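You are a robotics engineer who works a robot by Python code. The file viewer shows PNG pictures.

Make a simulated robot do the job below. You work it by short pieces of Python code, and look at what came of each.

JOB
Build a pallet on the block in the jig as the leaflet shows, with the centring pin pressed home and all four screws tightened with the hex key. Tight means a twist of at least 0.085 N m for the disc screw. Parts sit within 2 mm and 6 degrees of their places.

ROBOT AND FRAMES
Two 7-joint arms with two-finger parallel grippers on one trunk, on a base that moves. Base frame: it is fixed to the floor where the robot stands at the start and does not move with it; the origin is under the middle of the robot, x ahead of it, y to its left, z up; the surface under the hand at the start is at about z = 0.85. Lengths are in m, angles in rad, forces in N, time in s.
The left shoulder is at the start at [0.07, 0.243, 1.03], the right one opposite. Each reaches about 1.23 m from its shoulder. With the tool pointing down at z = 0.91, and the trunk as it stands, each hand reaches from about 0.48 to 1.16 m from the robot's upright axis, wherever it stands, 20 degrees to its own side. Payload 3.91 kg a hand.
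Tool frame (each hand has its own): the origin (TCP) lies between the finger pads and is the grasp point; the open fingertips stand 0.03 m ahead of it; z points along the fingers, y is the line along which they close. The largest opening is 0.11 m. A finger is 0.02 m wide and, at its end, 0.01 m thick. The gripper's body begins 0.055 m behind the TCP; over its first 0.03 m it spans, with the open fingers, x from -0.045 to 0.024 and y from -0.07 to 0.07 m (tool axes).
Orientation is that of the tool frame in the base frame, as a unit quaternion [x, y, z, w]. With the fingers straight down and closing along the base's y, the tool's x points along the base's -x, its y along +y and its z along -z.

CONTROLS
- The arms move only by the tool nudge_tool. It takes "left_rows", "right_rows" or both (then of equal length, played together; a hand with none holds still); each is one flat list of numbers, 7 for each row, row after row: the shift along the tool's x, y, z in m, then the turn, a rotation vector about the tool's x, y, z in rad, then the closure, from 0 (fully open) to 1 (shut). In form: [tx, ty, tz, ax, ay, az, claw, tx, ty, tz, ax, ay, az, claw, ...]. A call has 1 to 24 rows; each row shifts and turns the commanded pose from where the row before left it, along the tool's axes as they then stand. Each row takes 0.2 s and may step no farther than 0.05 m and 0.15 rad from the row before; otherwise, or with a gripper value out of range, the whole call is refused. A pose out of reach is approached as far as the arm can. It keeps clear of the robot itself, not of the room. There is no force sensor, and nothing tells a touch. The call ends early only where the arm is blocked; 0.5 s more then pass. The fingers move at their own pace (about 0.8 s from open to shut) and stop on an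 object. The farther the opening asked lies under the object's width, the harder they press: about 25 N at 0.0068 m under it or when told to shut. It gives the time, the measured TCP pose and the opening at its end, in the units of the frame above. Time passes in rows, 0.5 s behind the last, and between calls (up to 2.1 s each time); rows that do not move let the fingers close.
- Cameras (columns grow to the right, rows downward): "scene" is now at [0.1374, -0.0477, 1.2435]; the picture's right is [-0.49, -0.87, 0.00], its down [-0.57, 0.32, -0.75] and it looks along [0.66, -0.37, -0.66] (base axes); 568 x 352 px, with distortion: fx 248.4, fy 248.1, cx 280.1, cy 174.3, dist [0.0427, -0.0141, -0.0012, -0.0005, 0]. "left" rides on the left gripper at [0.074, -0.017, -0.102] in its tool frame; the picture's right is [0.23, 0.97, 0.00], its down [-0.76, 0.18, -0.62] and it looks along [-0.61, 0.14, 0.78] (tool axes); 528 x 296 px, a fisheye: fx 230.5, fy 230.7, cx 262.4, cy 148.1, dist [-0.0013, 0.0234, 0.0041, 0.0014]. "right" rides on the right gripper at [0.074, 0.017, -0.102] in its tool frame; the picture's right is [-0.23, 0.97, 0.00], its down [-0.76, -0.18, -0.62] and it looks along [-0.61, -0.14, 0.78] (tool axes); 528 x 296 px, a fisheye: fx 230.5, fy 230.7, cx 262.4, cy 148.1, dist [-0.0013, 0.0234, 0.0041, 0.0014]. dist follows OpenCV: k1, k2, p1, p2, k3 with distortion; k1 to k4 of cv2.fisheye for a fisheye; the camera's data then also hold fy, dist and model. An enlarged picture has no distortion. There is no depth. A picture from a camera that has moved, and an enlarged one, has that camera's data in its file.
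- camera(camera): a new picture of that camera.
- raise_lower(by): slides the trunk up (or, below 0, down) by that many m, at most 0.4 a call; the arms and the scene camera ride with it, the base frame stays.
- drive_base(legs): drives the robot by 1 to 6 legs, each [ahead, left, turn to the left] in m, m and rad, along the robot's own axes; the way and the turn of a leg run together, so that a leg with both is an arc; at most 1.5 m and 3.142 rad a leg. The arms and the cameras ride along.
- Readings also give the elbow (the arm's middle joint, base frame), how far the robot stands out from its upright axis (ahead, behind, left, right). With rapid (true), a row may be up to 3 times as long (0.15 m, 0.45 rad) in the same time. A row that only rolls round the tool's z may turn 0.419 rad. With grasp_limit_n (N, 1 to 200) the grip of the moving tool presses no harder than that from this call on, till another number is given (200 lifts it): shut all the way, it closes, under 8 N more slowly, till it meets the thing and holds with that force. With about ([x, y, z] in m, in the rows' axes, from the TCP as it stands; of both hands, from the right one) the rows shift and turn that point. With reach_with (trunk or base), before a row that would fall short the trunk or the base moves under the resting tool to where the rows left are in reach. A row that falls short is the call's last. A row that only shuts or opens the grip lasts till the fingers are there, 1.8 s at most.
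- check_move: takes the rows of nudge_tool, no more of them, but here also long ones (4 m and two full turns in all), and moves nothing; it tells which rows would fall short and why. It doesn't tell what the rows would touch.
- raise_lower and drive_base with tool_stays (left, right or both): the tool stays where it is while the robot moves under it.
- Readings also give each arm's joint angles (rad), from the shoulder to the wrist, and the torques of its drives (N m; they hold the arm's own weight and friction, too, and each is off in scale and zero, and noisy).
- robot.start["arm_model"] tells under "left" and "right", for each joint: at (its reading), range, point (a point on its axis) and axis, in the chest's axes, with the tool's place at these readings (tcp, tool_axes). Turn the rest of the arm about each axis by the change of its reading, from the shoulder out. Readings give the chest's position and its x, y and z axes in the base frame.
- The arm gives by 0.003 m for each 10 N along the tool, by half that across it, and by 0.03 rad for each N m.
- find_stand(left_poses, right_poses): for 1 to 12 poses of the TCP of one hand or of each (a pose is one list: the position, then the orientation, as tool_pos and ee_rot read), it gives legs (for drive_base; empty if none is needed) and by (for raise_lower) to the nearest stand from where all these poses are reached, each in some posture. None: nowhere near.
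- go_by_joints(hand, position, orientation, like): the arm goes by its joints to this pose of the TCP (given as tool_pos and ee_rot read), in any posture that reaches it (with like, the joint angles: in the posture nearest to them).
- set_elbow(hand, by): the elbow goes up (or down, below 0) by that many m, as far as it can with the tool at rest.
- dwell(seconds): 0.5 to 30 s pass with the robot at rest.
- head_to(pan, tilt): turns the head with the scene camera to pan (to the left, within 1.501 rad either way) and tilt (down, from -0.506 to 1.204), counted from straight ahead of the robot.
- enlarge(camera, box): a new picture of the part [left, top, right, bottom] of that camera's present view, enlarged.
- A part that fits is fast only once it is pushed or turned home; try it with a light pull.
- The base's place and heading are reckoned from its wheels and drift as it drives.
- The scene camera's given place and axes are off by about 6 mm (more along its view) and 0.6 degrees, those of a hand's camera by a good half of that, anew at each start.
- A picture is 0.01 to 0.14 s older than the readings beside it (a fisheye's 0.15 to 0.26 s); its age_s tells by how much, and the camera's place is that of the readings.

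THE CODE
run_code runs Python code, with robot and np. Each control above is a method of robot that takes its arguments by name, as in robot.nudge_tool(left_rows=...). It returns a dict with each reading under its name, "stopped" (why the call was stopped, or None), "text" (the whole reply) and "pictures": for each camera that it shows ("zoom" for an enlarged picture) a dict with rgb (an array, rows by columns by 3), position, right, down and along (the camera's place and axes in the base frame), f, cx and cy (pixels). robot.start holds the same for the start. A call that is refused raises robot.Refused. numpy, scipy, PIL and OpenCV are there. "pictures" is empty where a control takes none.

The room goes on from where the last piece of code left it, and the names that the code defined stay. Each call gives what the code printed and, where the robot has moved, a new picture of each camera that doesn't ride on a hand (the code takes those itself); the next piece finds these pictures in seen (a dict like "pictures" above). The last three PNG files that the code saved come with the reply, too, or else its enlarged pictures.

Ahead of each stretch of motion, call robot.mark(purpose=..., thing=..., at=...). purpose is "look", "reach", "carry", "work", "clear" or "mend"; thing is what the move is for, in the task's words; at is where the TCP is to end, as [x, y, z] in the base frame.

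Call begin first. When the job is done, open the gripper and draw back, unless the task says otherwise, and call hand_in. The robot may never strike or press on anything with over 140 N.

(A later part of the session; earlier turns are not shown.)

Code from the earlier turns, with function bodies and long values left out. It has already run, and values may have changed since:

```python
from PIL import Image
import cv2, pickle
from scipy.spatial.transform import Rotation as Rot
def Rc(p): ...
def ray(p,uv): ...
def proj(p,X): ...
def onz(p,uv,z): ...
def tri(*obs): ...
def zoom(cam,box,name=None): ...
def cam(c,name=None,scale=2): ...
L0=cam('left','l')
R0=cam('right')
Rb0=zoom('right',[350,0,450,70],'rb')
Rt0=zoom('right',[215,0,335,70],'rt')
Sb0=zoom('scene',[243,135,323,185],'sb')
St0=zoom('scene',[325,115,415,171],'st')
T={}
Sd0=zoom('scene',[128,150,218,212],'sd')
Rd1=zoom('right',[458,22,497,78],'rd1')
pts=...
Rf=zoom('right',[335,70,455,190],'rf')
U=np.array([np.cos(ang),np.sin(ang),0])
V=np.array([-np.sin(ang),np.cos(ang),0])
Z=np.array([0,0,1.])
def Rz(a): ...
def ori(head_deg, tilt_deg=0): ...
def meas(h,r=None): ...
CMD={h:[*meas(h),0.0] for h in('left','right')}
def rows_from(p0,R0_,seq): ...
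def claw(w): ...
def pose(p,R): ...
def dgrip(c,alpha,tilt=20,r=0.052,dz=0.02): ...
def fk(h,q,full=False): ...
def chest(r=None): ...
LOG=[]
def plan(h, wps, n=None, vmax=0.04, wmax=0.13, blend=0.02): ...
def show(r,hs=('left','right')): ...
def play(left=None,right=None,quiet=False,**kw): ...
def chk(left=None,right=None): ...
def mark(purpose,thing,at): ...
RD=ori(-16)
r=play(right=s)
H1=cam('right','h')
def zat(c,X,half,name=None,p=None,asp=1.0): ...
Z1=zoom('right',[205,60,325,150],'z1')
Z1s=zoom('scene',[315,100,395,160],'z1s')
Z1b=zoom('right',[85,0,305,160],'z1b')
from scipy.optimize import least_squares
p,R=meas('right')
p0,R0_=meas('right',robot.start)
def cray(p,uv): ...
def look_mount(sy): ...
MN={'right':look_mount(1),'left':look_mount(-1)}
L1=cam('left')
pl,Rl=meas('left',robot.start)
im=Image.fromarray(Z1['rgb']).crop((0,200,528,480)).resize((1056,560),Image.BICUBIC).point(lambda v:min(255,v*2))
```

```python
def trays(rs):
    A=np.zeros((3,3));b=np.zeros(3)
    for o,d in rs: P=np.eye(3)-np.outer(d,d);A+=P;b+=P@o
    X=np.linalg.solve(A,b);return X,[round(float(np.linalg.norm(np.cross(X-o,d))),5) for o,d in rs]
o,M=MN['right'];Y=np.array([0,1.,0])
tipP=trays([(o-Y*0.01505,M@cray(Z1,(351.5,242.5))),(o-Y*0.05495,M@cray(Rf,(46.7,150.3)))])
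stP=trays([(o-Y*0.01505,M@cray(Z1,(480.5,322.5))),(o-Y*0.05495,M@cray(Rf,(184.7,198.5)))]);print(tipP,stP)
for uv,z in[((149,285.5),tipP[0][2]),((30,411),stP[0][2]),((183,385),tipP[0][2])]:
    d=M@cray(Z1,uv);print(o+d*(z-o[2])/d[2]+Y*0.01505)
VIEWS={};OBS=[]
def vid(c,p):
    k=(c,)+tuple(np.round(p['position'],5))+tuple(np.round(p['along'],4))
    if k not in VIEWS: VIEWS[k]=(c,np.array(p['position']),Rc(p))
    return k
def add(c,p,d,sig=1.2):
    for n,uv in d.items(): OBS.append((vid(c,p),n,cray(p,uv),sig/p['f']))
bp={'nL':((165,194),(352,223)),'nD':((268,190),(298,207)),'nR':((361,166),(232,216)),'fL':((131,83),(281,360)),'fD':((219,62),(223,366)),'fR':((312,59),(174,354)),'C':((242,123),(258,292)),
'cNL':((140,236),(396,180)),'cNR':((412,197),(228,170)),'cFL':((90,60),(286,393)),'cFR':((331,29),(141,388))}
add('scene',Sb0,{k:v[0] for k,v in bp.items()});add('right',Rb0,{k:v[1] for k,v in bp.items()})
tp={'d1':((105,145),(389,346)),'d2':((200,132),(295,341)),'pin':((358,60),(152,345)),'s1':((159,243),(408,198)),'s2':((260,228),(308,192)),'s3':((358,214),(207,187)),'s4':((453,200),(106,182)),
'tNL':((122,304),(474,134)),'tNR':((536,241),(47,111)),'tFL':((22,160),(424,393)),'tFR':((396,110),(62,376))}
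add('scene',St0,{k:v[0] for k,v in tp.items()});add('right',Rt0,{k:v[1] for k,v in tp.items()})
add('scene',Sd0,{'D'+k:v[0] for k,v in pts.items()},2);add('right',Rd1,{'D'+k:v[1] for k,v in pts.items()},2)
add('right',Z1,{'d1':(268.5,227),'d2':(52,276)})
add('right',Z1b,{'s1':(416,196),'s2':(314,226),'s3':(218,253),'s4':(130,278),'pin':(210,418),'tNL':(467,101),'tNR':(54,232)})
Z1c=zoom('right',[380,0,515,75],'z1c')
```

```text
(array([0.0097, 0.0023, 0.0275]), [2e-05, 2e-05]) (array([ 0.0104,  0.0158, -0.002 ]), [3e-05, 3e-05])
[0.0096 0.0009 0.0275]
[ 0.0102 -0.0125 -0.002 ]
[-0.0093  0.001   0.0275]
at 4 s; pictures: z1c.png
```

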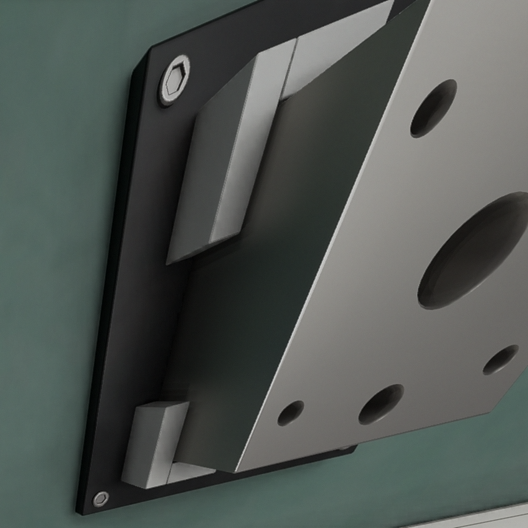

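```python
add('right',Z1c,{'nR':(434,108),'fR':(290,413),'fD':(381,404),'fL':(500,360),'cFR':(236,472),'cFL':(490,412)},1.5)
add('scene',Z1s,{'d1':(204,224),'d2':(293,213),'pin':(442,144),'s1':(255,316),'s2':(350,302),'s3':(441,289),'s4':(531,275),'tFL':(126,238),'tFR':(476,191)},1.5)
TIPC={'right':MN['right'][1].T@(np.array([0.0002,0.0016,0.0275])-MN['right'][0])}
from scipy.sparse import lil_matrix
SOL={'pts':{},'mount':{c:np.zeros(6) for c in('scene','right','left')},'view':{}}
def rv(v): return Rot.from_rotvec(v).as_matrix()
def vpose(c,pos,R,m,e=np.zeros(6)): return pos+R@m[:3]+e[:3],rv(e[3:])@R@rv(m[3:])
def BA(verbose=True,spos=0.0008,srot=0.003):
    cnt={}
    for v,n,d,s in OBS: cnt.setdefault(n,set()).add(v)
    names=[n for n in cnt if len(cnt[n])>1];ob=[o for o in OBS if o[1] in names];vs=list({o[0] for o in ob});cs=['scene','right','left']
    P0=[SOL['pts'][n] if n in SOL['pts'] else trays([(VIEWS[v][1],VIEWS[v][2]@d) for v,m,d,s in ob if m==n])[0] for n in names]
    x0=np.r_[np.ravel([SOL['mount'][c] for c in cs]),np.ravel([SOL['view'].get(v,np.zeros(6)) for v in vs]),np.ravel(P0)]
    vi=np.array([vs.index(o[0]) for o in ob]);ni=np.array([names.index(o[1]) for o in ob]);dd=np.array([o[2] for o in ob]);sg=np.array([o[3] for o in ob])
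    def f(x):
        m=x[:18].reshape(3,6);e=x[18:18+6*len(vs)].reshape(-1,6);P=x[18+6*len(vs):].reshape(-1,3)
        ps=[vpose(*VIEWS[v],m[cs.index(VIEWS[v][0])],e[i]) for i,v in enumerate(vs)]
        O=np.array([a for a,b in ps])[vi];Q=np.array([b for a,b in ps])[vi]
        Yc=np.einsum('nji,nj->ni',Q,P[ni]-O)
        r=((Yc[:,:2]/Yc[:,2:]-dd[:,:2]/dd[:,2:])/sg[:,None]).ravel()
        pr=[m[0]/np.r_[.004,.004,.007,[.007]*3],m[1]/np.r_[[.0025]*3,[.004]*3],m[2]/np.r_[[.0025]*3,[.004]*3],(e/np.r_[[spos]*3,[srot]*3]).ravel()]
        for h,tc in TIPC.items():
            mm=m[cs.index(h)];o,M=vpose(h,*MN[h],mm);pr.append((o+M@tc-[0,0,0.03])/[.0003,.0002,.001])
        return np.concatenate([r]+pr)
    s=least_squares(f,x0,x_scale=1e-3,loss='soft_l1',f_scale=2.0);x=s.x
    for i,c in enumerate(cs): SOL['mount'][c]=x[6*i:6*i+6]
    SOL['view']={v:x[18+6*i:24+6*i] for i,v in enumerate(vs)};SOL['pts'].update({n:x[18+6*len(vs)+3*i:][:3] for i,n in enumerate(names)})
    r=f(x)[:2*len(ob)].reshape(-1,2)
    if verbose:
        print('rms',np.sqrt((r**2).mean()),'bad',[(ob[i][0][0],ob[i][1],np.round(r[i],1)) for i in np.where(abs(r).max(1)>2.5)[0]])
        for c in cs: print(c,SOL['mount'][c])
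        for v in vs: print(v[:4],SOL['view'][v])
def cor(c,p,e=None):
    k=vid(c,p);e=SOL['view'].get(k,np.zeros(6)) if e is None else e
    o,R=vpose(*VIEWS[k],SOL['mount'][c],e);q=dict(p);q.update(position=o,right=R[:,0],down=R[:,1],along=R[:,2]);return q
BA()
P=SOL['pts']
for n in P: print(n,P[n],round(P[n]@U,4),round(P[n]@V,4))
```

```text
rms 0.4031498924280531 bad [('right', 'cFL', array([-2.6,  0.1]))]
scene [ 0.0011  0.0003  0.0024  0.0051 -0.0075 -0.0008]
right [-0.0017 -0.0002  0.0022  0.0051  0.0008  0.0029]
left [ 0.  0. -0. -0.  0. -0.]
('right', np.float64(0.4836), np.float64(-0.4216), np.float64(1.0541)) [ 0.0002 -0.0006 -0.0002 -0.0003  0.0005 -0.0011]
('scene', np.float64(0.1381), np.float64(-0.0474), np.float64(1.2443)) [ 0.0001 -0.0001 -0.0001  0.0005 -0.0007  0.0004]
('scene', np.float64(0.1374), np.float64(-0.0477), np.float64(1.2435)) [-0.0001  0.0001  0.     -0.0003 -0.0004  0.0006]
('right', np.float64(0.4353), np.float64(-0.5199), np.float64(1.3109)) [-0.0002  0.0007  0.0003  0.0031  0.0014  0.0005]
nL [ 0.5169 -0.2224  0.9165] 0.558 -0.0723
nD [ 0.5037 -0.2506  0.9164] 0.553 -0.103
nR [ 0.4999 -0.2814  0.9167] 0.5578 -0.1336
fL [ 0.5757 -0.2391  0.9162] 0.6192 -0.0722
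fD [ 0.5719 -0.2699  0.9164] 0.624 -0.1029
fR [ 0.5589 -0.298   0.9162] 0.6192 -0.1335
C [ 0.538  -0.2602  0.9163] 0.5887 -0.1029
cNL [ 0.5032 -0.2073  0.916 ] 0.5407 -0.0615
cNR [ 0.4804 -0.2874  0.9158] 0.5407 -0.1448
cFL [ 0.5951 -0.233   0.9158] 0.6362 -0.061
cFR [ 0.5725 -0.3131  0.916 ] 0.6364 -0.1442
d1 [ 0.552  -0.4586  0.8845] 0.6565 -0.2898
d2 [ 0.5401 -0.5006  0.8842] 0.6566 -0.3335
pin [ 0.52   -0.5625  0.9118] 0.6542 -0.3985
s1 [ 0.4963 -0.4427  0.8743] 0.5986 -0.2898
s2 [ 0.4843 -0.4846  0.8746] 0.5985 -0.3334
s3 [ 0.4724 -0.5266  0.8744] 0.5986 -0.377
s4 [ 0.4606 -0.5683  0.8746] 0.5986 -0.4203
tNL [ 0.4806 -0.4121  0.8661] 0.5751 -0.2646
tNR [ 0.4313 -0.5861  0.8661] 0.5754 -0.4455
tFL [ 0.5825 -0.4408  0.8652] 0.681 -0.2644
tFR [ 0.5326 -0.6151  0.8655] 0.6807 -0.4457
DC [ 0.5897 -0.0383  0.895 ] 0.5777 0.1247
DA [0.6093 0.0009 0.8952] 0.5858 0.1678
DdA [ 0.6242 -0.0263  0.8947] 0.6075 0.1457
DB [ 0.6297 -0.057   0.8948] 0.6212 0.1177
DCc [ 0.5714 -0.0774  0.8955] 0.5708 0.0821
DdB [ 0.5569 -0.05    0.8952] 0.5493 0.1045
DD [ 0.5513 -0.0193  0.8952] 0.5355 0.1325
at 4 s; pictures: none, as the robot has not moved
```

```python
def toolv(h,p,e=None):
    k=vid(h,p);e=SOL['view'].get(k,np.zeros(6)) if e is None else e
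    o,R=vpose(*VIEWS[k],np.zeros(6),e);Rt=R@MN[h][1].T;return o-Rt@MN[h][0],Rt
def rep(h,p,e=None):
    t,Rt=toolv(h,p,e);print('tool by view',t,'minus cmd mm',np.round((t-CMD[h][0])*1e3,1),'rot',Rot.from_matrix(Rt@CMD[h][1].T).as_rotvec(),'tip',t+Rt@[0,0,.03]);return t,Rt
rep('right',Z1);rep('right',Z1,np.zeros(6))
t,Rt=toolv('right',Z1);off=t+Rt@[0,0,.03]-(CMD['right'][0]+CMD['right'][1]@[0,0,.03]);print(off)
g=P['d1']+Z*(0.03-0.009)-off
mark('reach','first dowel',g)
s=plan('right',[(g,RD,claw(0.022))],n=4)
r=play(right=s)
H2=cam('right');Z2=zoom('right',[205,60,325,150],'z2');Z2b=zoom('right',[60,0,305,170],'z2b');Z2s=zoom('scene',[322,115,392,165],'z2s')
```

```text
tool by view [ 0.5498 -0.4592  0.9517] minus cmd mm [-1.6  2.   1.7] rot [ 0.0016  0.0021 -0.0061] tip [ 0.5498 -0.4592  0.9217]
tool by view [ 0.5497 -0.4585  0.9519] minus cmd mm [-1.7  2.7  1.9] rot [ 0.0019  0.0017 -0.0051] tip [ 0.5496 -0.4584  0.9219]
[-0.0017  0.002   0.0017]
right pos [ 0.5533 -0.4605  0.906 ] err mm [-0.4  0.1  2.2] rot err [ 0.0034 -0.0045 -0.0057] w 0.023 
   q [-0.176, 2.091, 0.061, 2.236, 1.906, -1.152, 0.942] tau [22.62, 33.23, 15.0, -6.05, 0.04, 0.27, 0.11]
t 5.0 stopped None chest [0.0079, -0.0016, 1.0287]
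at 5 s; pictures: scene, z2.png, z2b.png, z2s.png
```

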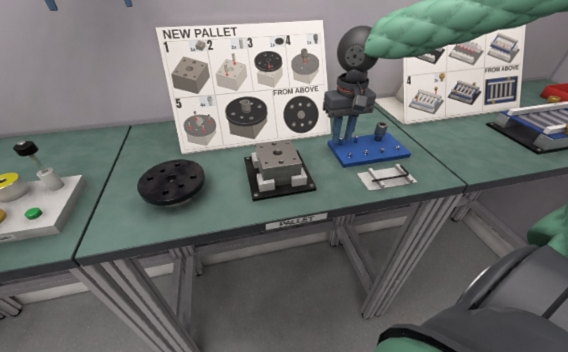

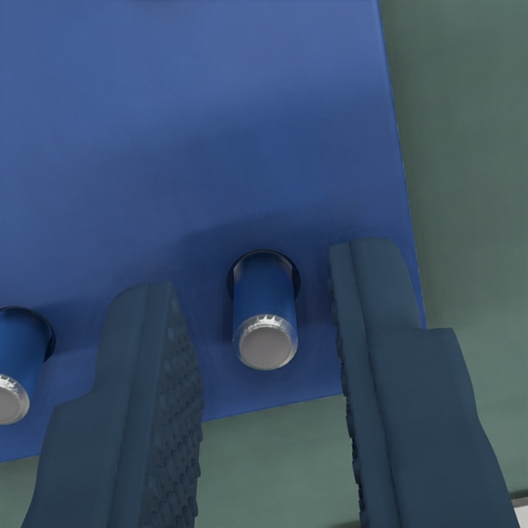

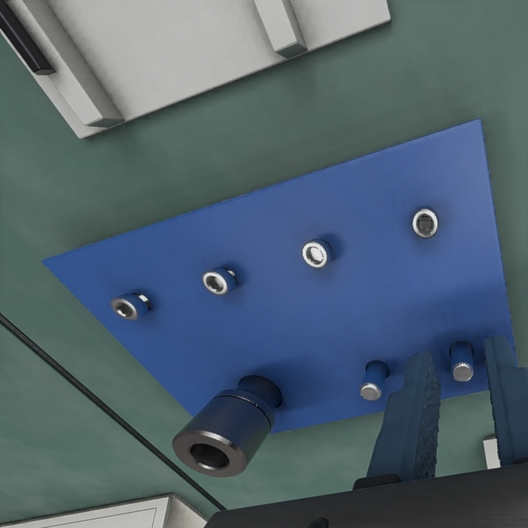

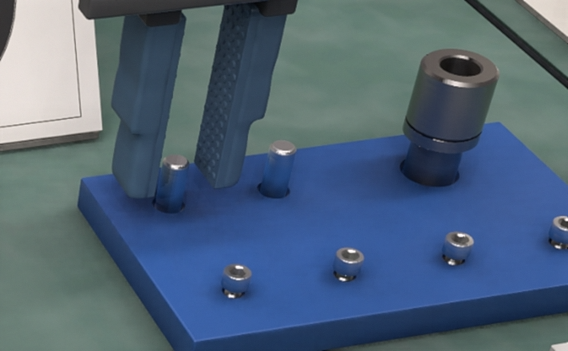

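```python
add('right',Z2,{'d1':(265.5,345)})
add('right',Z2b,{'d2':(370,392),'s1':(425,223.5),'s2':(316,254.5),'s3':(215,283),'s4':(125,308),'pin':(208,456),'tNL':(479,119),'tNR':(43,260)})
add('scene',Z2s,{'d1':(175,161),'d2':(282,147),'pin':(460,66),'s1':(236,272),'s2':(349,255),'s3':(459,239),'tFL':(82,179),'tFR':(498,123),'tNL':(194,341)},1.5)
BA();t,Rt=rep('right',Z2)
for n in('d1','d2','s1','C','nD','fD'):print(n,P[n])
print('dowel top in tool',Rt.T@(P['d1']-t))
```

```text
rms 0.4045929316183814 bad [('right', 'cFL', array([-2.5,  0.1]))]
scene [ 0.0002  0.0018  0.0014  0.006  -0.0079  0.0001]
right [-0.0017 -0.0001  0.0021  0.0052  0.0008  0.0024]
left [ 0. -0.  0.  0.  0. -0.]
('scene', np.float64(0.1381), np.float64(-0.0474), np.float64(1.2443)) [ 0.0001 -0.0001 -0.0001  0.0005 -0.0006  0.0003]
('scene', np.float64(0.1374), np.float64(-0.0477), np.float64(1.2435)) [-0.0001  0.     -0.     -0.0004 -0.0003  0.0007]
('right', np.float64(0.4851), np.float64(-0.4208), np.float64(1.0071)) [-0.0003 -0.0001  0.0008 -0.0012  0.0019  0.0004]
('right', np.float64(0.4836), np.float64(-0.4216), np.float64(1.0541)) [ 0.0005 -0.0004 -0.0011  0.0005 -0.0006 -0.0012]
('right', np.float64(0.4353), np.float64(-0.5199), np.float64(1.3109)) [-0.0002  0.0005  0.0003  0.0036  0.0007  0.0003]
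('scene', np.float64(0.1384), np.float64(-0.0471), np.float64(1.2432)) [ 0.      0.0001  0.      0.0001 -0.0004 -0.    ]
tool by view [ 0.5515 -0.4582  0.9062] minus cmd mm [-2.2  2.4  2.4] rot [-0.0009 -0.0043 -0.0065] tip [ 0.5516 -0.4582  0.8762]
d1 [ 0.5527 -0.4584  0.8831]
d2 [ 0.5407 -0.5006  0.8829]
s1 [ 0.4968 -0.4424  0.8728]
C [ 0.5386 -0.2593  0.9151]
nD [ 0.5041 -0.2497  0.9152]
fD [ 0.5726 -0.269   0.9152]
dowel top in tool [-0.0011  0.0002  0.0231]
at 5 s; pictures: none, as the robot has not moved
```

```python
g=CMD['right'][0]-Z*0.0015+U*0.0008
r=play(right=[(g,RD,claw(0.014)),(g,RD,1.0)])
Z3=zoom('right',[225,85,305,145],'z3')
tg=np.r_[P['fD'][:2]+[0.002,-0.002],0.978]
mark('carry','first dowel',tg-Z*0.035)
if 0.005<r['right_width']<0.012:
    s=plan('right',[(g+Z*0.03,RD,1),(g+Z*0.085+V*0.03,RD,1),(tg+Z*0.012-V*0.03,RD,1),(tg,RD,1)],blend=0.012)
    r=play(right=s)
    H4=cam('right');Z4=zoom('right',[190,10,340,150],'z4');Z4s=zat('scene',P['fD']+Z*0.01,25,'z4s',asp=1.6)
```

```text
right pos [ 0.5544 -0.46    0.9048] err mm [-0.1  0.8  2.5] rot err [ 0.002  -0.0003 -0.0037] w 0.0088 
   q [-0.18, 2.089, 0.063, 2.232, 1.906, -1.152, 0.941] tau [22.16, 33.71, 14.95, -4.69, 0.1, 0.17, 0.2]
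t 5.6 stopped None chest [0.0079, -0.0019, 1.0287]
right pos [ 0.573  -0.2688  0.9804] err mm [-1.6  2.2  2.4] rot err [ 0.0014 -0.0042 -0.0037] w 0.0 
   q [-0.44, 2.334, 0.539, 2.255, 2.098, -1.133, 1.225] tau [29.86, 18.49, 14.35, -8.32, 0.21, 0.26, 0.06]
t 8.1 stopped None chest [0.0088, -0.0017, 1.0307]
at 8 s; pictures: scene, z3.png, z4.png, z4s.png
```

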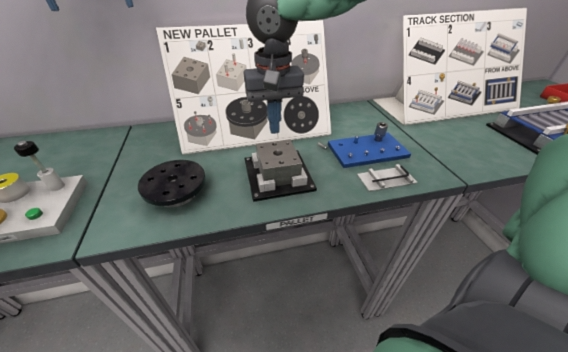

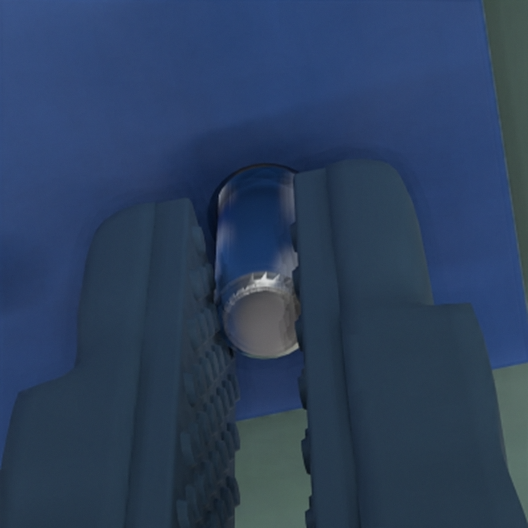

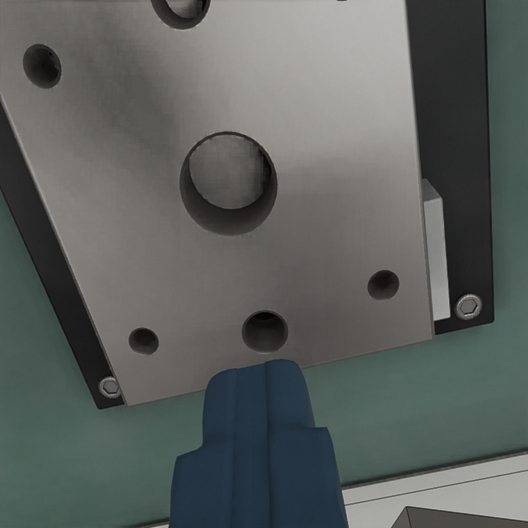

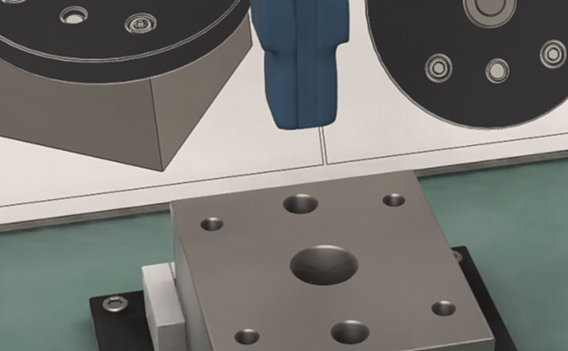

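```python
M1=zoom('scene',[300,125,360,163],'m1')
Hh=cam('right','h')
M2=zoom('right',[60,30,190,150],'m2')
for r_ in LOG[-2:]: print(r_['text'])
```

```text
t: 5.6
left_tool_pos: [0.8041, -0.014, 1.196]
left_ee_rot: [0.001, 1.0, 0.001, -0.001]
left_width: 0.1099
left_joint angles: [1.822, 0.326, -1.234, 1.389, 1.744, -2.014, 1.141]
left_joint torques: [50.73, 0.77, 9.63, -1.99, -0.19, 0.42, -0.16]
left_elbow: [0.572, 0.383, 1.1723]
right_tool_pos: [0.5544, -0.46, 0.9048]
right_ee_rot: [0.141, 0.99, 0.001, 0.0]
right_width: 0.0088
right_joint angles: [-0.18, 2.089, 0.063, 2.232, 1.906, -1.152, 0.941]
right_joint torques: [22.16, 33.71, 14.95, -4.69, 0.1, 0.17, 0.2]
right_elbow: [0.1563, -0.7104, 1.2915]
right joints allow a turn about the tool's z of: [2.269, -4.014]
trunk travel left (down, up): [-0.475, 0.465]
robot x, y, heading: [0.0026, -0.0006, 0.002]
stands out: [0.866, 0.27, 0.474, 0.815]
chest position: [0.0079, -0.0019, 1.0287]
chest axes: [[1.0, 0.0001, -0.0086], [0.0, 1.0, 0.0032], [0.0086, -0.0032, 1.0]]
head pan, tilt: [-0.51, 0.709]
t: 8.1
left_tool_pos: [0.8036, -0.014, 1.1964]
left_ee_rot: [0.001, 1.0, 0.001, -0.001]
left_width: 0.1099
left_joint angles: [1.824, 0.326, -1.234, 1.391, 1.744, -2.014, 1.143]
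left_joint torques: [47.58, -0.22, 9.1, -3.59, -0.29, 0.15, -0.08]
left_elbow: [0.5746, 0.3823, 1.1724]
right_tool_pos: [0.573, -0.2688, 0.9804]
right_ee_rot: [0.141, 0.99, 0.001, 0.002]
right_width: 0.0
right_joint angles: [-0.44, 2.334, 0.539, 2.255, 2.098, -1.133, 1.225]
right_joint torques: [29.86, 18.49, 14.35, -8.32, 0.21, 0.26, 0.06]
right_elbow: [0.2647, -0.6199, 1.3663]
right joints allow a turn about the tool's z of: [1.92, -4.363]
trunk travel left (down, up): [-0.475, 0.465]
robot x, y, heading: [0.0026, -0.0006, 0.002]
stands out: [0.865, 0.27, 0.474, 0.72]
chest position: [0.0088, -0.0017, 1.0307]
chest axes: [[1.0, 0.0001, -0.0091], [0.0, 1.0, 0.0022], [0.0091, -0.0022, 1.0]]
head pan, tilt: [-0.51, 0.709]
at 8 s; pictures: m1.png, h.png, m2.png
```

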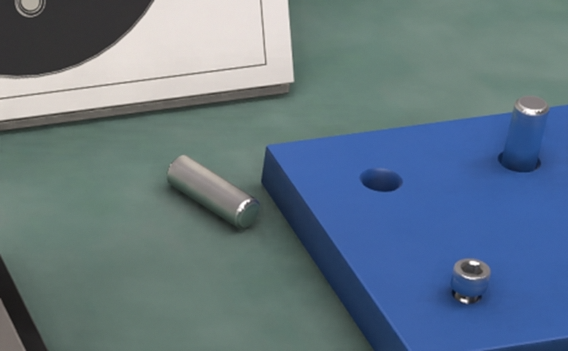

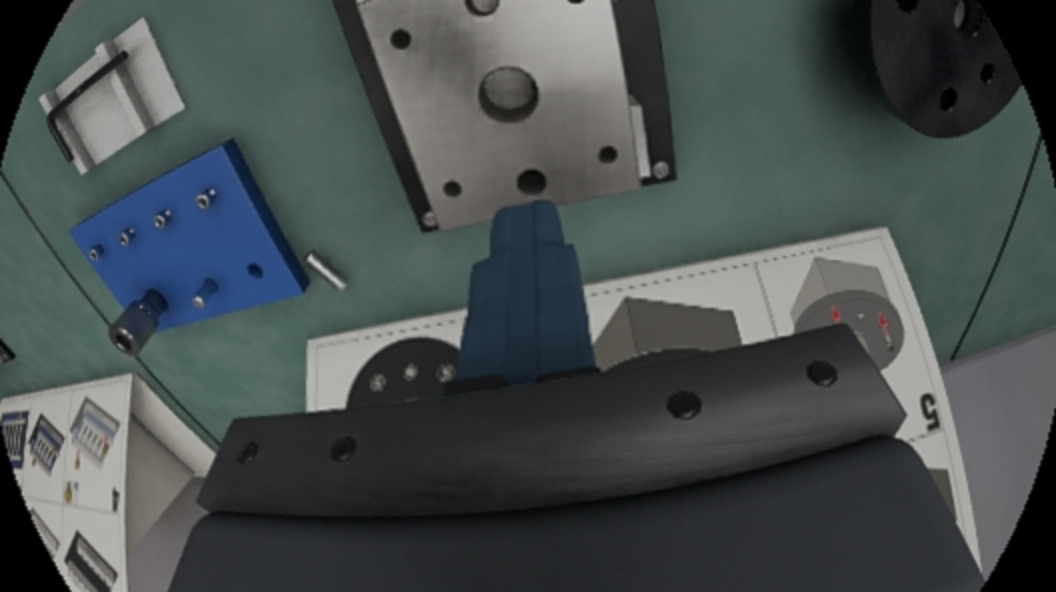

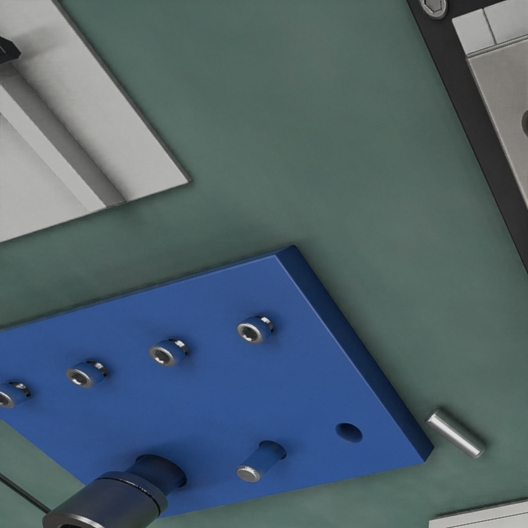

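```python
Z4a=zoom('right',[160,0,345,120],'z4a')
M3=zoom('right',[135,110,190,160],'m3')
print(np.array([np.r_[q-g,c] for q,Q,c in s]))
add('right',Z4,{'C':(228.5,183),'nR':(42,66),'fR':(144,341),'fD':(265,331.5),'fL':(383.5,284.5),'cFR':(127,405),'cFL':(433,339)})
add('right',M2,{'s1':(251,331),'s2':(163,354),'s3':(81,376),'d2':(249,473),'tNL':(274,253),'tFL':(423,462)})
add('scene',Z4s,{'C':(324,265),'nL':(247,336),'nD':(350,332),'nR':(443,308),'fL':(212,224),'fD':(300,204),'fR':(394,200),'cFL':(171,201),'cFR':(413,170)})
add('scene',M1,{'d2':(532,105),'s1':(472,267),'tFL':(266,145)},1.5)
BA();rep('right',Z4)
for n in P: print(n,P[n],round(P[n]@U,4),round(P[n]@V,4))
```

```text
[[0.     0.     0.0068 1.    ]
 [0.0003 0.001  0.0268 1.    ]
 [0.0041 0.0142 0.0571 1.    ]
 [0.008  0.0323 0.0829 1.    ]
 [0.0092 0.0648 0.0857 1.    ]
 [0.0102 0.0986 0.0864 1.    ]
 [0.0111 0.1324 0.0871 1.    ]
 [0.0136 0.1655 0.0852 1.    ]
 [0.0184 0.1838 0.0782 1.    ]
 [0.0201 0.1898 0.0757 1.    ]]
rms 0.41805027952341506 bad [('right', 'cFL', array([-2.9,  0.3]))]
scene [-0.0006  0.0033  0.0013  0.0076 -0.0075  0.0005]
right [-0.0015 -0.      0.0021  0.0055 -0.0004  0.0016]
left [ 0.  0. -0. -0.  0.  0.]
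('scene', np.float64(0.1381), np.float64(-0.0474), np.float64(1.2443)) [ 0.0001 -0.0001 -0.      0.0004 -0.0007  0.0002]
('scene', np.float64(0.1374), np.float64(-0.0477), np.float64(1.2435)) [-0.0002  0.0002  0.     -0.0008 -0.      0.0007]
('right', np.float64(0.4851), np.float64(-0.4208), np.float64(1.0071)) [-0.0002 -0.      0.0003 -0.0003  0.0016  0.0005]
('right', np.float64(0.4836), np.float64(-0.4216), np.float64(1.0541)) [ 0.0006 -0.0003 -0.0016  0.0011 -0.001  -0.0013]
('right', np.float64(0.4353), np.float64(-0.5199), np.float64(1.3109)) [-0.0001  0.0006  0.0004  0.0043  0.0004  0.0005]
('right', np.float64(0.507), np.float64(-0.2323), np.float64(1.08)) [-0.0002 -0.0003  0.0005 -0.0029  0.0016 -0.0003]
('scene', np.float64(0.1384), np.float64(-0.0471), np.float64(1.2432)) [-0.      0.0001  0.      0.     -0.0004 -0.0001]
('scene', np.float64(0.1391), np.float64(-0.0462), np.float64(1.244)) [ 0.0001 -0.0001 -0.0001  0.0004 -0.0003  0.0001]
tool by view [ 0.5735 -0.27    0.9789] minus cmd mm [-1.2  1.   0.9] rot [-0.0023 -0.0038 -0.0053] tip [ 0.5736 -0.27    0.9489]
nL [ 0.5176 -0.2207  0.9145] 0.5582 -0.0705
nD [ 0.5043 -0.2491  0.9144] 0.5532 -0.1014
nR [ 0.5006 -0.28    0.9146] 0.5581 -0.1321
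fL [ 0.5768 -0.2375  0.9142] 0.6198 -0.0704
fD [ 0.5731 -0.2684  0.9144] 0.6247 -0.1012
fR [ 0.56   -0.2968  0.9143] 0.6199 -0.1321
C [ 0.5384 -0.2586  0.9145] 0.5886 -0.1012
cNL [ 0.5038 -0.2056  0.914 ] 0.5408 -0.0597
cNR [ 0.4809 -0.286   0.9137] 0.5408 -0.1433
cFL [ 0.5963 -0.2317  0.914 ] 0.6369 -0.0594
cFR [ 0.5734 -0.312   0.914 ] 0.637 -0.143
d1 [ 0.5529 -0.4582  0.8826] 0.6573 -0.2892
d2 [ 0.5409 -0.5005  0.8823] 0.6574 -0.3332
pin [ 0.5206 -0.5627  0.9101] 0.6548 -0.3986
s1 [ 0.4969 -0.4422  0.8722] 0.5991 -0.2892
s2 [ 0.4849 -0.4843  0.8723] 0.5991 -0.3329
s3 [ 0.473  -0.5267  0.8721] 0.5992 -0.377
s4 [ 0.461  -0.5685  0.8724] 0.5991 -0.4205
tNL [ 0.4812 -0.4116  0.8637] 0.5755 -0.264
tNR [ 0.4317 -0.5865  0.8635] 0.5758 -0.4458
tFL [ 0.5835 -0.4405  0.8633] 0.6819 -0.2638
tFR [ 0.5336 -0.6156  0.8632] 0.6818 -0.4459
DC [ 0.5907 -0.0359  0.8931] 0.5779 0.1273
DA [0.6104 0.0034 0.8933] 0.5861 0.1705
DdA [ 0.6253 -0.0239  0.8929] 0.608 0.1483
DB [ 0.6308 -0.0547  0.8929] 0.6217 0.1202
DCc [ 0.5723 -0.0752  0.8935] 0.571 0.0845
DdB [ 0.5577 -0.0476  0.8932] 0.5494 0.107
DD [ 0.5521 -0.0167  0.8932] 0.5355 0.1351
at 8 s; pictures: z4a.png, m3.png
```

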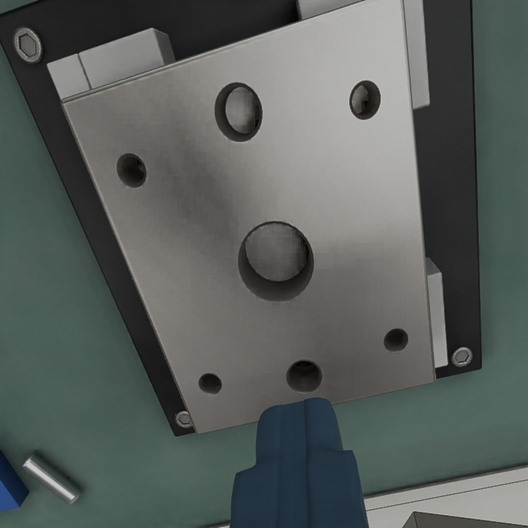

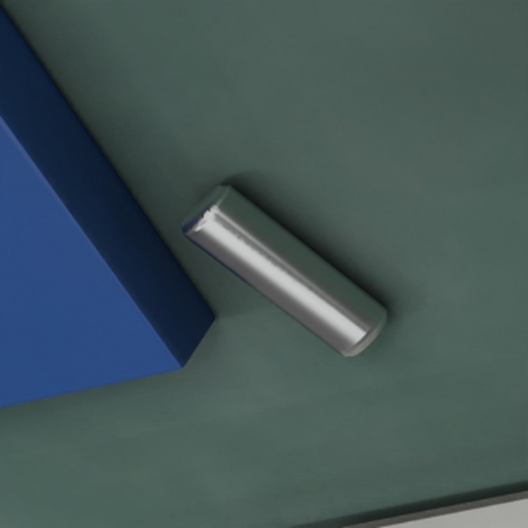

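```python
add('right',Z4a,{'nD':(239,111),'nL':(365,100),'cNR':(62,102)},1.0)
BA(False)
a=tri((cor('right',M3),(204,209)),(cor('scene',M1),(249,213)));b=tri((cor('right',M3),(367,331)),(cor('scene',M1),(178,169)));print(a,b)
dA,dB=a[0],b[0];print(np.linalg.norm(dA-dB),np.degrees(np.arctan2(*(dB-dA)[1::-1])),dA@U,dA@V,dB@U,dB@V)
def circ(c,rad,ax=Z,n=72):
    ax=np.array(ax,float);e1=np.cross(ax,[1,0,0.]) if abs(ax[0])<0.9 else np.cross(ax,[0,1,0.]);e1/=np.linalg.norm(e1);e2=np.cross(ax,e1);t=np.linspace(0,2*np.pi,n,endpoint=False)
    return c+rad*(np.outer(np.cos(t),e1)+np.outer(np.sin(t),e2))
def over(p,curves,name,scale=2,gain=1.0,crop=None):
    im=cv2.resize(np.clip(p['rgb']*float(gain),0,255).astype(np.uint8),None,fx=scale,fy=scale,interpolation=cv2.INTER_CUBIC).copy()
    cols=[(255,0,0),(0,255,0),(255,255,0),(255,0,255),(0,255,255)]
    for i,C in enumerate(curves):
        for u,v in proj(p,C): 
            if abs(u)<5000 and abs(v)<5000: cv2.circle(im,(int(round(((u+.5)*scale-.5)*8)),int(round(((v+.5)*scale-.5)*8))),7,cols[i%5],-1,cv2.LINE_AA,3)
    if crop is not None: im=im[int(crop[1]*scale):int(crop[3]*scale),int(crop[0]*scale):int(crop[2]*scale)]
    Image.fromarray(im).save(name+'.png')
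q=cor('right',Z4a)
over(q,[circ(P['nD'],.0057,n=30),circ(P['nD']-Z*.02,.0052,n=30),circ(P['C'],.0107,n=40),circ(P['C']-Z*.025,.0102,n=40),circ(P['nL'],.0036,n=24),circ(P['fD'],.0057,n=30)],'o',scale=3,crop=(150,50,430,410))
```

```text
(array([ 0.5676, -0.4233,  0.8543]), [0.00017859403749786017, 0.00017859403749791113]) (array([ 0.5965, -0.4184,  0.8545]), [7.684025343801136e-05, 7.684025343814203e-05])
0.02931912289193851 9.627407948810859 0.6618022287207576 -0.25161305102536086 0.6882587691366643 -0.23897839004919166
at 8 s; pictures: o.png
```

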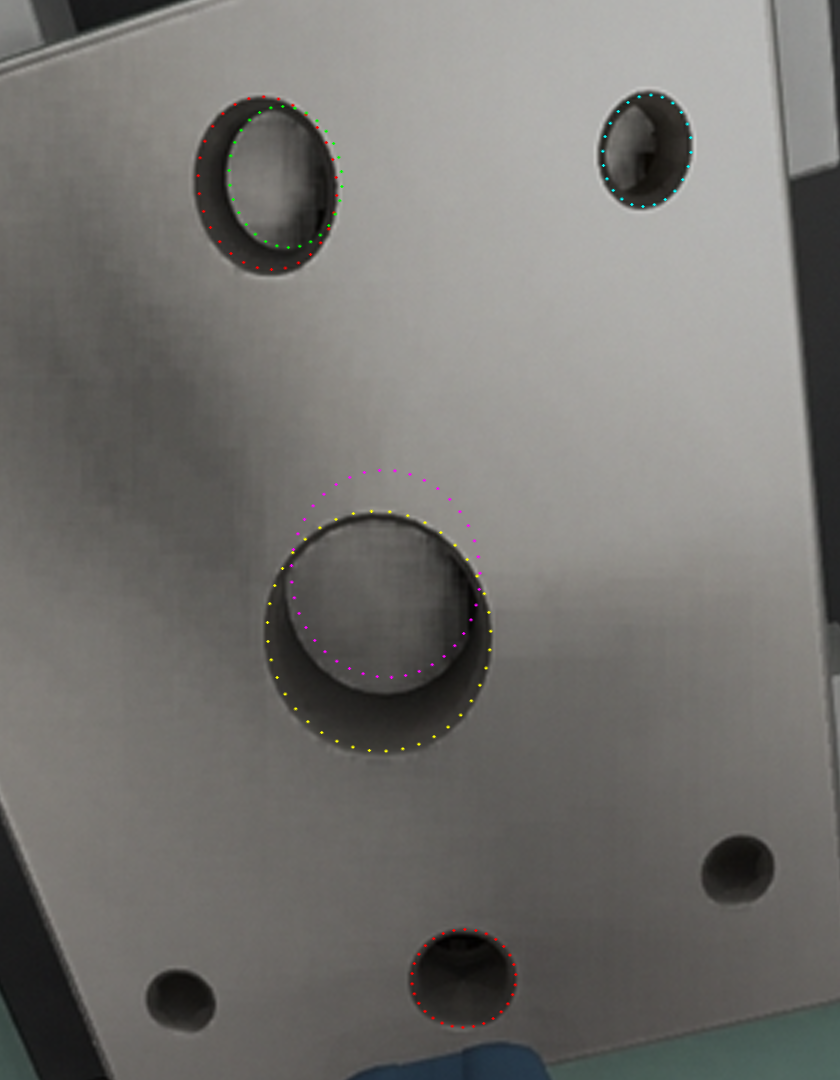

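```python
OFF=np.array([-0.0018,0.002,0.002])
g=P['d2']+Z*(0.03-0.015)-OFF
mark('reach','second dowel',g)
c0=claw(0.024)
s=plan('right',[(CMD['right'][0]-V*0.08,RD,c0),(g+Z*0.055,RD,c0),(g,RD,c0)],blend=0.015)
r=play(right=s)
Z5=zoom('right',[205,60,325,150],'z5');Z5b=zoom('right',[120,0,400,170],'z5b');Z5s=zoom('scene',[322,115,392,165],'z5s')
```

```text
right pos [ 0.5418 -0.5017  0.8966] err mm [-0.9  0.8  1.3] rot err [ 0.0023  0.0017 -0.0037] w 0.024 
   q [-0.07, 1.827, 0.061, 2.215, 1.765, -1.405, 0.929] tau [19.27, 38.35, 17.59, -3.55, 0.22, 0.02, 0.06]
t 10.8 stopped None chest [0.0082, -0.004, 1.0292]
at 11 s; pictures: scene, z5.png, z5b.png, z5s.png
```

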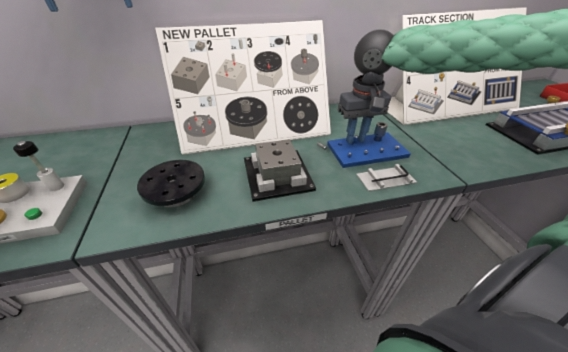

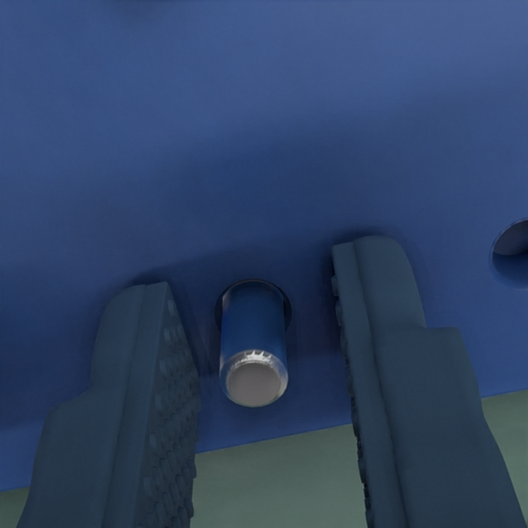

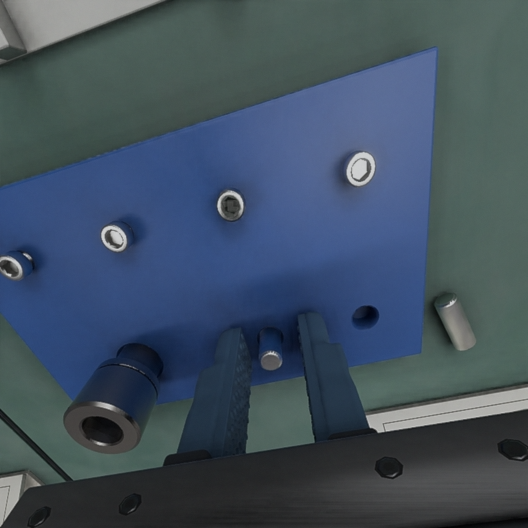

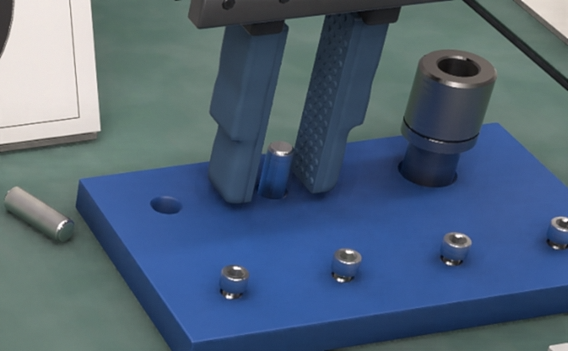

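```python
add('right',Z5,{'d2':(254.5,382)})
add('right',Z5b,{'s1':(360,169),'s2':(230,205),'s3':(114,238),'s4':(11,267),'pin':(101,429),'tNL':(437,46),'tFL':(421,353)})
BA(False);t,Rt=rep('right',Z5);print('dowel top in tool',Rt.T@(P['d2']-t))
g=CMD['right'][0].copy()
r=play(right=[(g,RD,1.0)],grasp_limit_n=12)
Z6=zoom('right',[225,85,305,145],'z6')
mark('carry','second dowel',np.r_[P['fD'][:2],0.932])
r=play(right=[(g+Z*0.003,RD,1.0),(g+Z*0.008,RD,1.0)])
Z7=zoom('right',[225,85,305,145],'z7');Z7s=zoom('scene',[330,120,380,155],'z7s')
```

```text
tool by view [ 0.5409 -0.4988  0.8957] minus cmd mm [-1.8  3.8  0.4] rot [ 0.002   0.0025 -0.0063] tip [ 0.5408 -0.4987  0.8657]
dowel top in tool [-0.0012 -0.0017  0.0138]
right pos [ 0.5417 -0.502   0.8968] err mm [-1.   0.5  1.5] rot err [ 0.      0.     -0.0037] w 0.0087 
   q [-0.072, 1.827, 0.061, 2.215, 1.763, -1.405, 0.93] tau [19.75, 39.26, 17.39, -3.34, 0.46, 0.54, 0.1]
t 12.0 stopped None chest [0.0082, -0.0043, 1.0292]
right pos [ 0.5427 -0.5008  0.9045] err mm [-0.   1.7  1.2] rot err [-0.002   0.0003 -0.0017] w 0.0087 
   q [-0.059, 1.831, 0.065, 2.215, 1.773, -1.415, 0.929] tau [19.87, 39.0, 18.03, -2.74, 0.84, 0.37, 0.05]
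t 12.8 stopped None chest [0.0083, -0.0043, 1.0292]
at 13 s; pictures: scene, z6.png, z7.png, z7s.png
```

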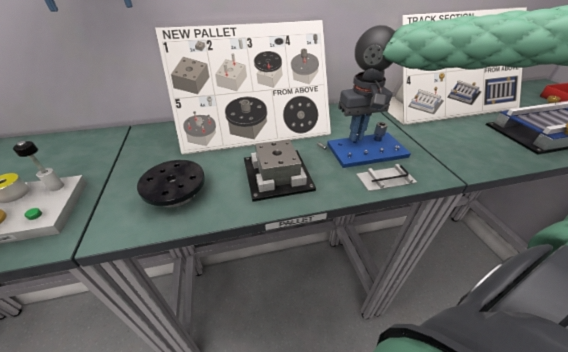

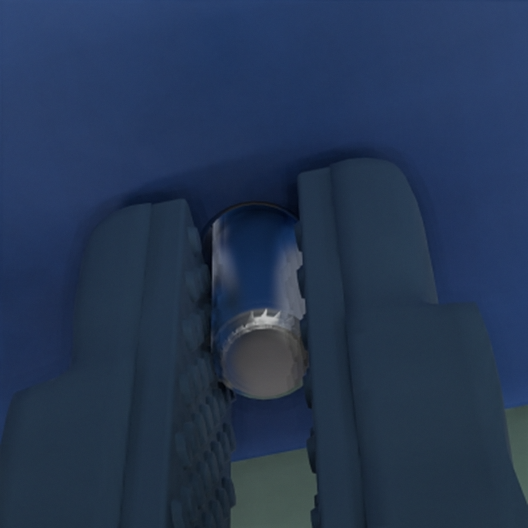

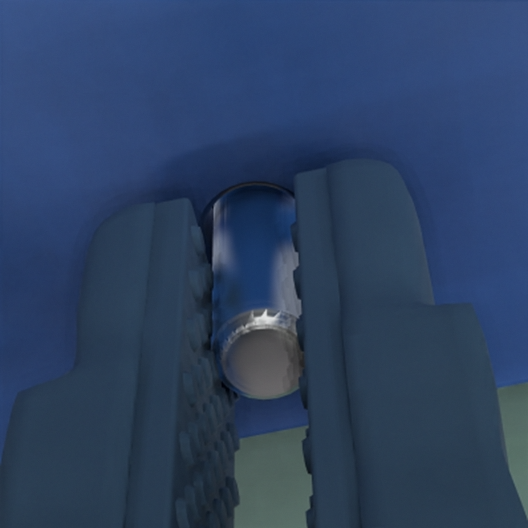

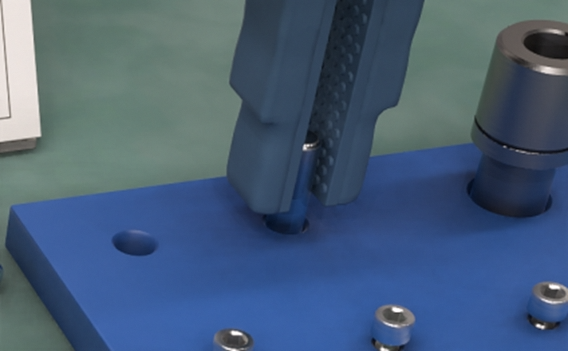

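```python
OFFB=np.array([-0.0012,0.001,0.0009])
tg=P['fD']+Z*(0.03+0.0145+0.005)-OFFB-U*0.0012
g=CMD['right'][0].copy()
s=[(g+Z*0.006,RD,1),(g+Z*0.016,RD,1)]
c=CMD['right'];CMD['right']=list(s[-1])
s+=plan('right',[(g+Z*0.05,RD,1),(g+Z*0.08+V*0.04,RD,1),(tg+Z*0.018-V*0.03,RD,1),(tg,RD,1)],blend=0.012,vmax=0.032);CMD['right']=c
r=play(right=s)
Z8=zoom('right',[225,70,305,140],'z8');Z8a=zoom('right',[160,0,350,130],'z8a');Z8s=zoom('scene',[250,125,306,160],'z8s')
```

```text
right pos [ 0.5726 -0.2681  0.9643] err mm [-0.9  0.9  1.8] rot err [ 0.0017 -0.0023 -0.0017] w 0.0087 
   q [-0.457, 2.34, 0.531, 2.267, 2.079, -1.108, 1.239] tau [29.95, 19.09, 13.36, -6.96, 0.07, 0.27, 0.08]
t 16.2 stopped None chest [0.009, -0.0014, 1.0292]
at 16 s; pictures: scene, z8.png, z8a.png, z8s.png
```

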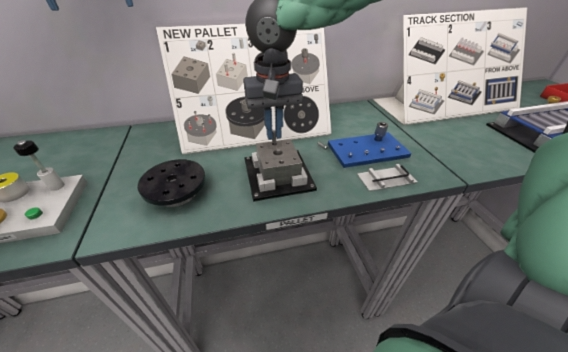

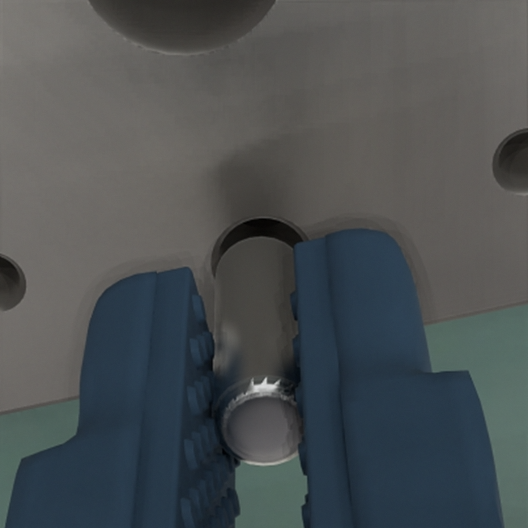

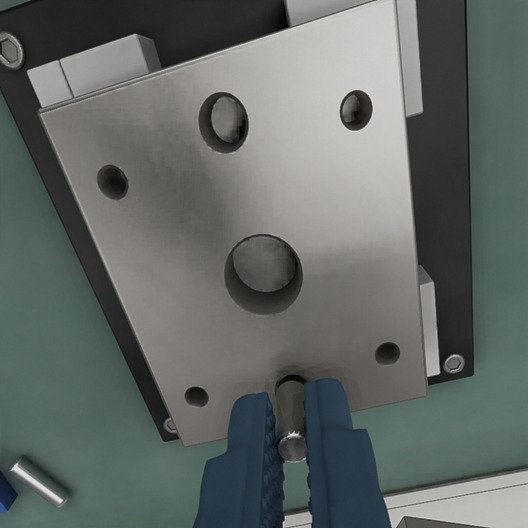

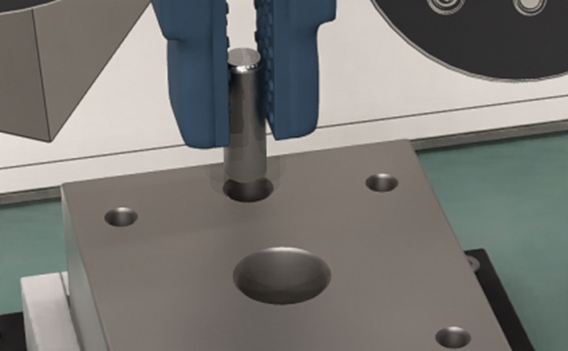

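```python
from scipy.ndimage import map_coordinates, gaussian_filter
def fitc(p,c,rad,search=5,sign=1,ax=Z,arc=None,fixr=False,iters=3):
    # edge fit of a level circle; sign=+1: brighter outside
    g=gaussian_filter(p['rgb'].astype(float).mean(2),0.8);c=np.array(c,float)
    for it in range(iters):
        C=circ(c,rad,ax,90);a=proj(p,C);b=proj(p,c+(C-c)*1.02);t=np.roll(a,-1,0)-np.roll(a,1,0);n=np.c_[t[:,1],-t[:,0]];n/=np.linalg.norm(n,axis=1)[:,None];n*=np.sign(((b-a)*n).sum(1))[:,None]
        ss=np.arange(-search,search+.01,0.25);X=a[:,None]+n[:,None]*ss[None,:,None]
        v=map_coordinates(g,[X[...,1],X[...,0]],order=1,mode='nearest');d=np.gradient(v,axis=1);d=abs(d) if sign==0 else d*sign
        k=d.argmax(1);w=d.max(1);E=X[np.arange(90),k];ok=(k>0)&(k<len(ss)-1)&(w>0.25*np.median(w))&(E.min(1)>2)&(E[:,0]<g.shape[1]-3)&(E[:,1]<g.shape[0]-3)
        if arc is not None: ok&=arc(E)
        W=[]
        for e in E[ok]:
            o,dd=ray(p,e);W.append(o+dd*((c-o)@ax)/(dd@ax))
        W=np.array(W);e1=(C[0]-c)/rad;e2=np.cross(ax,e1)
        s=least_squares(lambda x:np.linalg.norm(W-(c+x[0]*e1+x[1]*e2),axis=1)-(rad if fixr else x[2]),[0,0,rad],loss='cauchy',f_scale=1e-4,x_scale=1e-3)
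        c=c+s.x[0]*e1+s.x[1]*e2;rad=rad if fixr else s.x[2];search=max(2,search*0.6)
    return c,rad,float(np.median(abs(s.fun))),int(ok.sum())
HR={'C':.0108,'nD':.0059,'fD':.0059,'nL':.0038,'nR':.0038,'fL':.0038,'fR':.0038}
def auto(c,p,d,sig=0.5,R_=None,search=5):
    q=cor(c,p);k=vid(c,p)
    for n,uv in d.items():
        X=onz(q,uv,P[n][2]) if uv is not None else P[n]
        cc,rad,res,m=fitc(q,X,(R_ or HR)[n],search);u=proj(q,cc)[0]
        OBS[:]=[o for o in OBS if not(o[0]==k and o[1]==n)];add(c,p,{n:u},sig)
        print(n,np.round(u,1),'r',round(rad*1e3,2),'res',round(res*1e3,3),m,end=' | ')
    print()
auto('right',Z4a,{n:None for n in HR})
auto('right',Z8a,{'C':(264,274),'nD':(224,122),'nL':(356,110),'nR':(113,182),'fL':(388,353),'fR':(196,396)})
add('right',Z8a,{'cNR':(39,111),'cFL':(425,396),'cFR':(185,446)})
add('scene',Z8s,{'C':(282,275),'fL':(121,216),'fR':(382,182),'nR':(454,337),'cFL':(61,184),'cFR':(410,140)},1.0)
BA();t,Rt=rep('right',Z8)
qh,qs=cor('right',Z8),cor('scene',Z8s)
top=tri((qh,(263,428)),(qs,(244,57)));print(top,top[0]-P['fD'],Rt.T@(top[0]-t))
def cyl(top,ax,L,r): return [circ(top,r*0.8,ax,30),circ(top-ax*0.001,r,ax,30),circ(top-ax*(L-0.001),r,ax,30)]
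cv=cyl(top[0],Z,0.03,0.005)+[circ(P['fD'],.0059,n=40)]
over(qh,cv,'o1',3,1.5,(150,180,380,500));over(qs,cv,'o2',4,1.5,(170,30,330,230))
```

```text
C [275.6 262.9] r 10.91 res 0.014 90 | nD [238.1 112.5] r 5.92 res 0.003 90 | fD [303.7 376.7] r 5.81 res 0.091 90 | nL [364.5 100. ] r 3.81 res 0.006 90 | nR [131.1 170.2] r 3.81 res 0.05 90 | fL [395.5 340. ] r 3.77 res 0.07 90 | fR [209.8 383.5] r 3.76 res 0.08 90 | 
C [263.2 276.2] r 10.86 res 0.061 90 | nD [223.3 123.1] r 5.89 res 0.011 90 | nL [355.6 110.3] r 3.8 res 0.003 90 | nR [112.3 182.2] r 3.8 res 0.01 90 | fL [387.1 353.7] r 3.76 res 0.074 90 | fR [196.1 396.8] r 3.73 res 0.079 89 | 
rms 0.4445231402876151 bad [('right', 'cFL', array([-2.9,  0.5]))]
scene [-0.0013  0.005   0.0016  0.0097 -0.0072  0.0005]
right [-0.0015 -0.0001  0.002   0.0049 -0.0003  0.0013]
left [ 0. -0. -0.  0.  0.  0.]
('scene', np.float64(0.1392), np.float64(-0.0462), np.float64(1.243)) [ 0.0004 -0.0001 -0.0003 -0.0005  0.      0.0009]
('scene', np.float64(0.1381), np.float64(-0.0474), np.float64(1.2443)) [ 0.     -0.0001 -0.      0.0005 -0.0007 -0.0001]
('scene', np.float64(0.1374), np.float64(-0.0477), np.float64(1.2435)) [-0.0004  0.0003  0.0001 -0.0005 -0.0003  0.0003]
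('right', np.float64(0.4851), np.float64(-0.4208), np.float64(1.0071)) [ 0.0002 -0.0002 -0.0002  0.0003  0.0006  0.0006]
('right', np.float64(0.4757), np.float64(-0.4623), np.float64(0.9971)) [-0.0007  0.0005  0.0006  0.0002  0.0022 -0.0002]
('right', np.float64(0.4836), np.float64(-0.4216), np.float64(1.0541)) [ 0.001  -0.0004 -0.0022  0.0011 -0.0018 -0.0015]
('right', np.float64(0.4353), np.float64(-0.5199), np.float64(1.3109)) [-0.0001  0.0005  0.0004  0.0039 -0.0002  0.0002]
('right', np.float64(0.507), np.float64(-0.2323), np.float64(1.08)) [ 0.0001  0.      0.0002 -0.0024  0.0007 -0.0002]
('right', np.float64(0.506), np.float64(-0.2298), np.float64(1.0654)) [-0.0004 -0.0004  0.0005 -0.0011  0.0007  0.0005]
('scene', np.float64(0.1384), np.float64(-0.0471), np.float64(1.2432)) [-0.0001  0.0001  0.      0.0001 -0.0004 -0.0003]
('scene', np.float64(0.1391), np.float64(-0.0462), np.float64(1.244)) [-0.0001 -0.0001  0.      0.0005 -0.0004  0.0001]
tool by view [ 0.572  -0.2673  0.964 ] minus cmd mm [-1.5  1.7  1.4] rot [-0.0004 -0.0012 -0.0048] tip [ 0.572  -0.2673  0.934 ]
(array([ 0.5735, -0.268 ,  0.9487]), [0.0002909619043456508, 0.0002909619043455532]) [-0.0003  0.0003  0.0351] [-0.0017 -0.0002  0.0153]
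at 16 s; pictures: o1.png, o2.png
```

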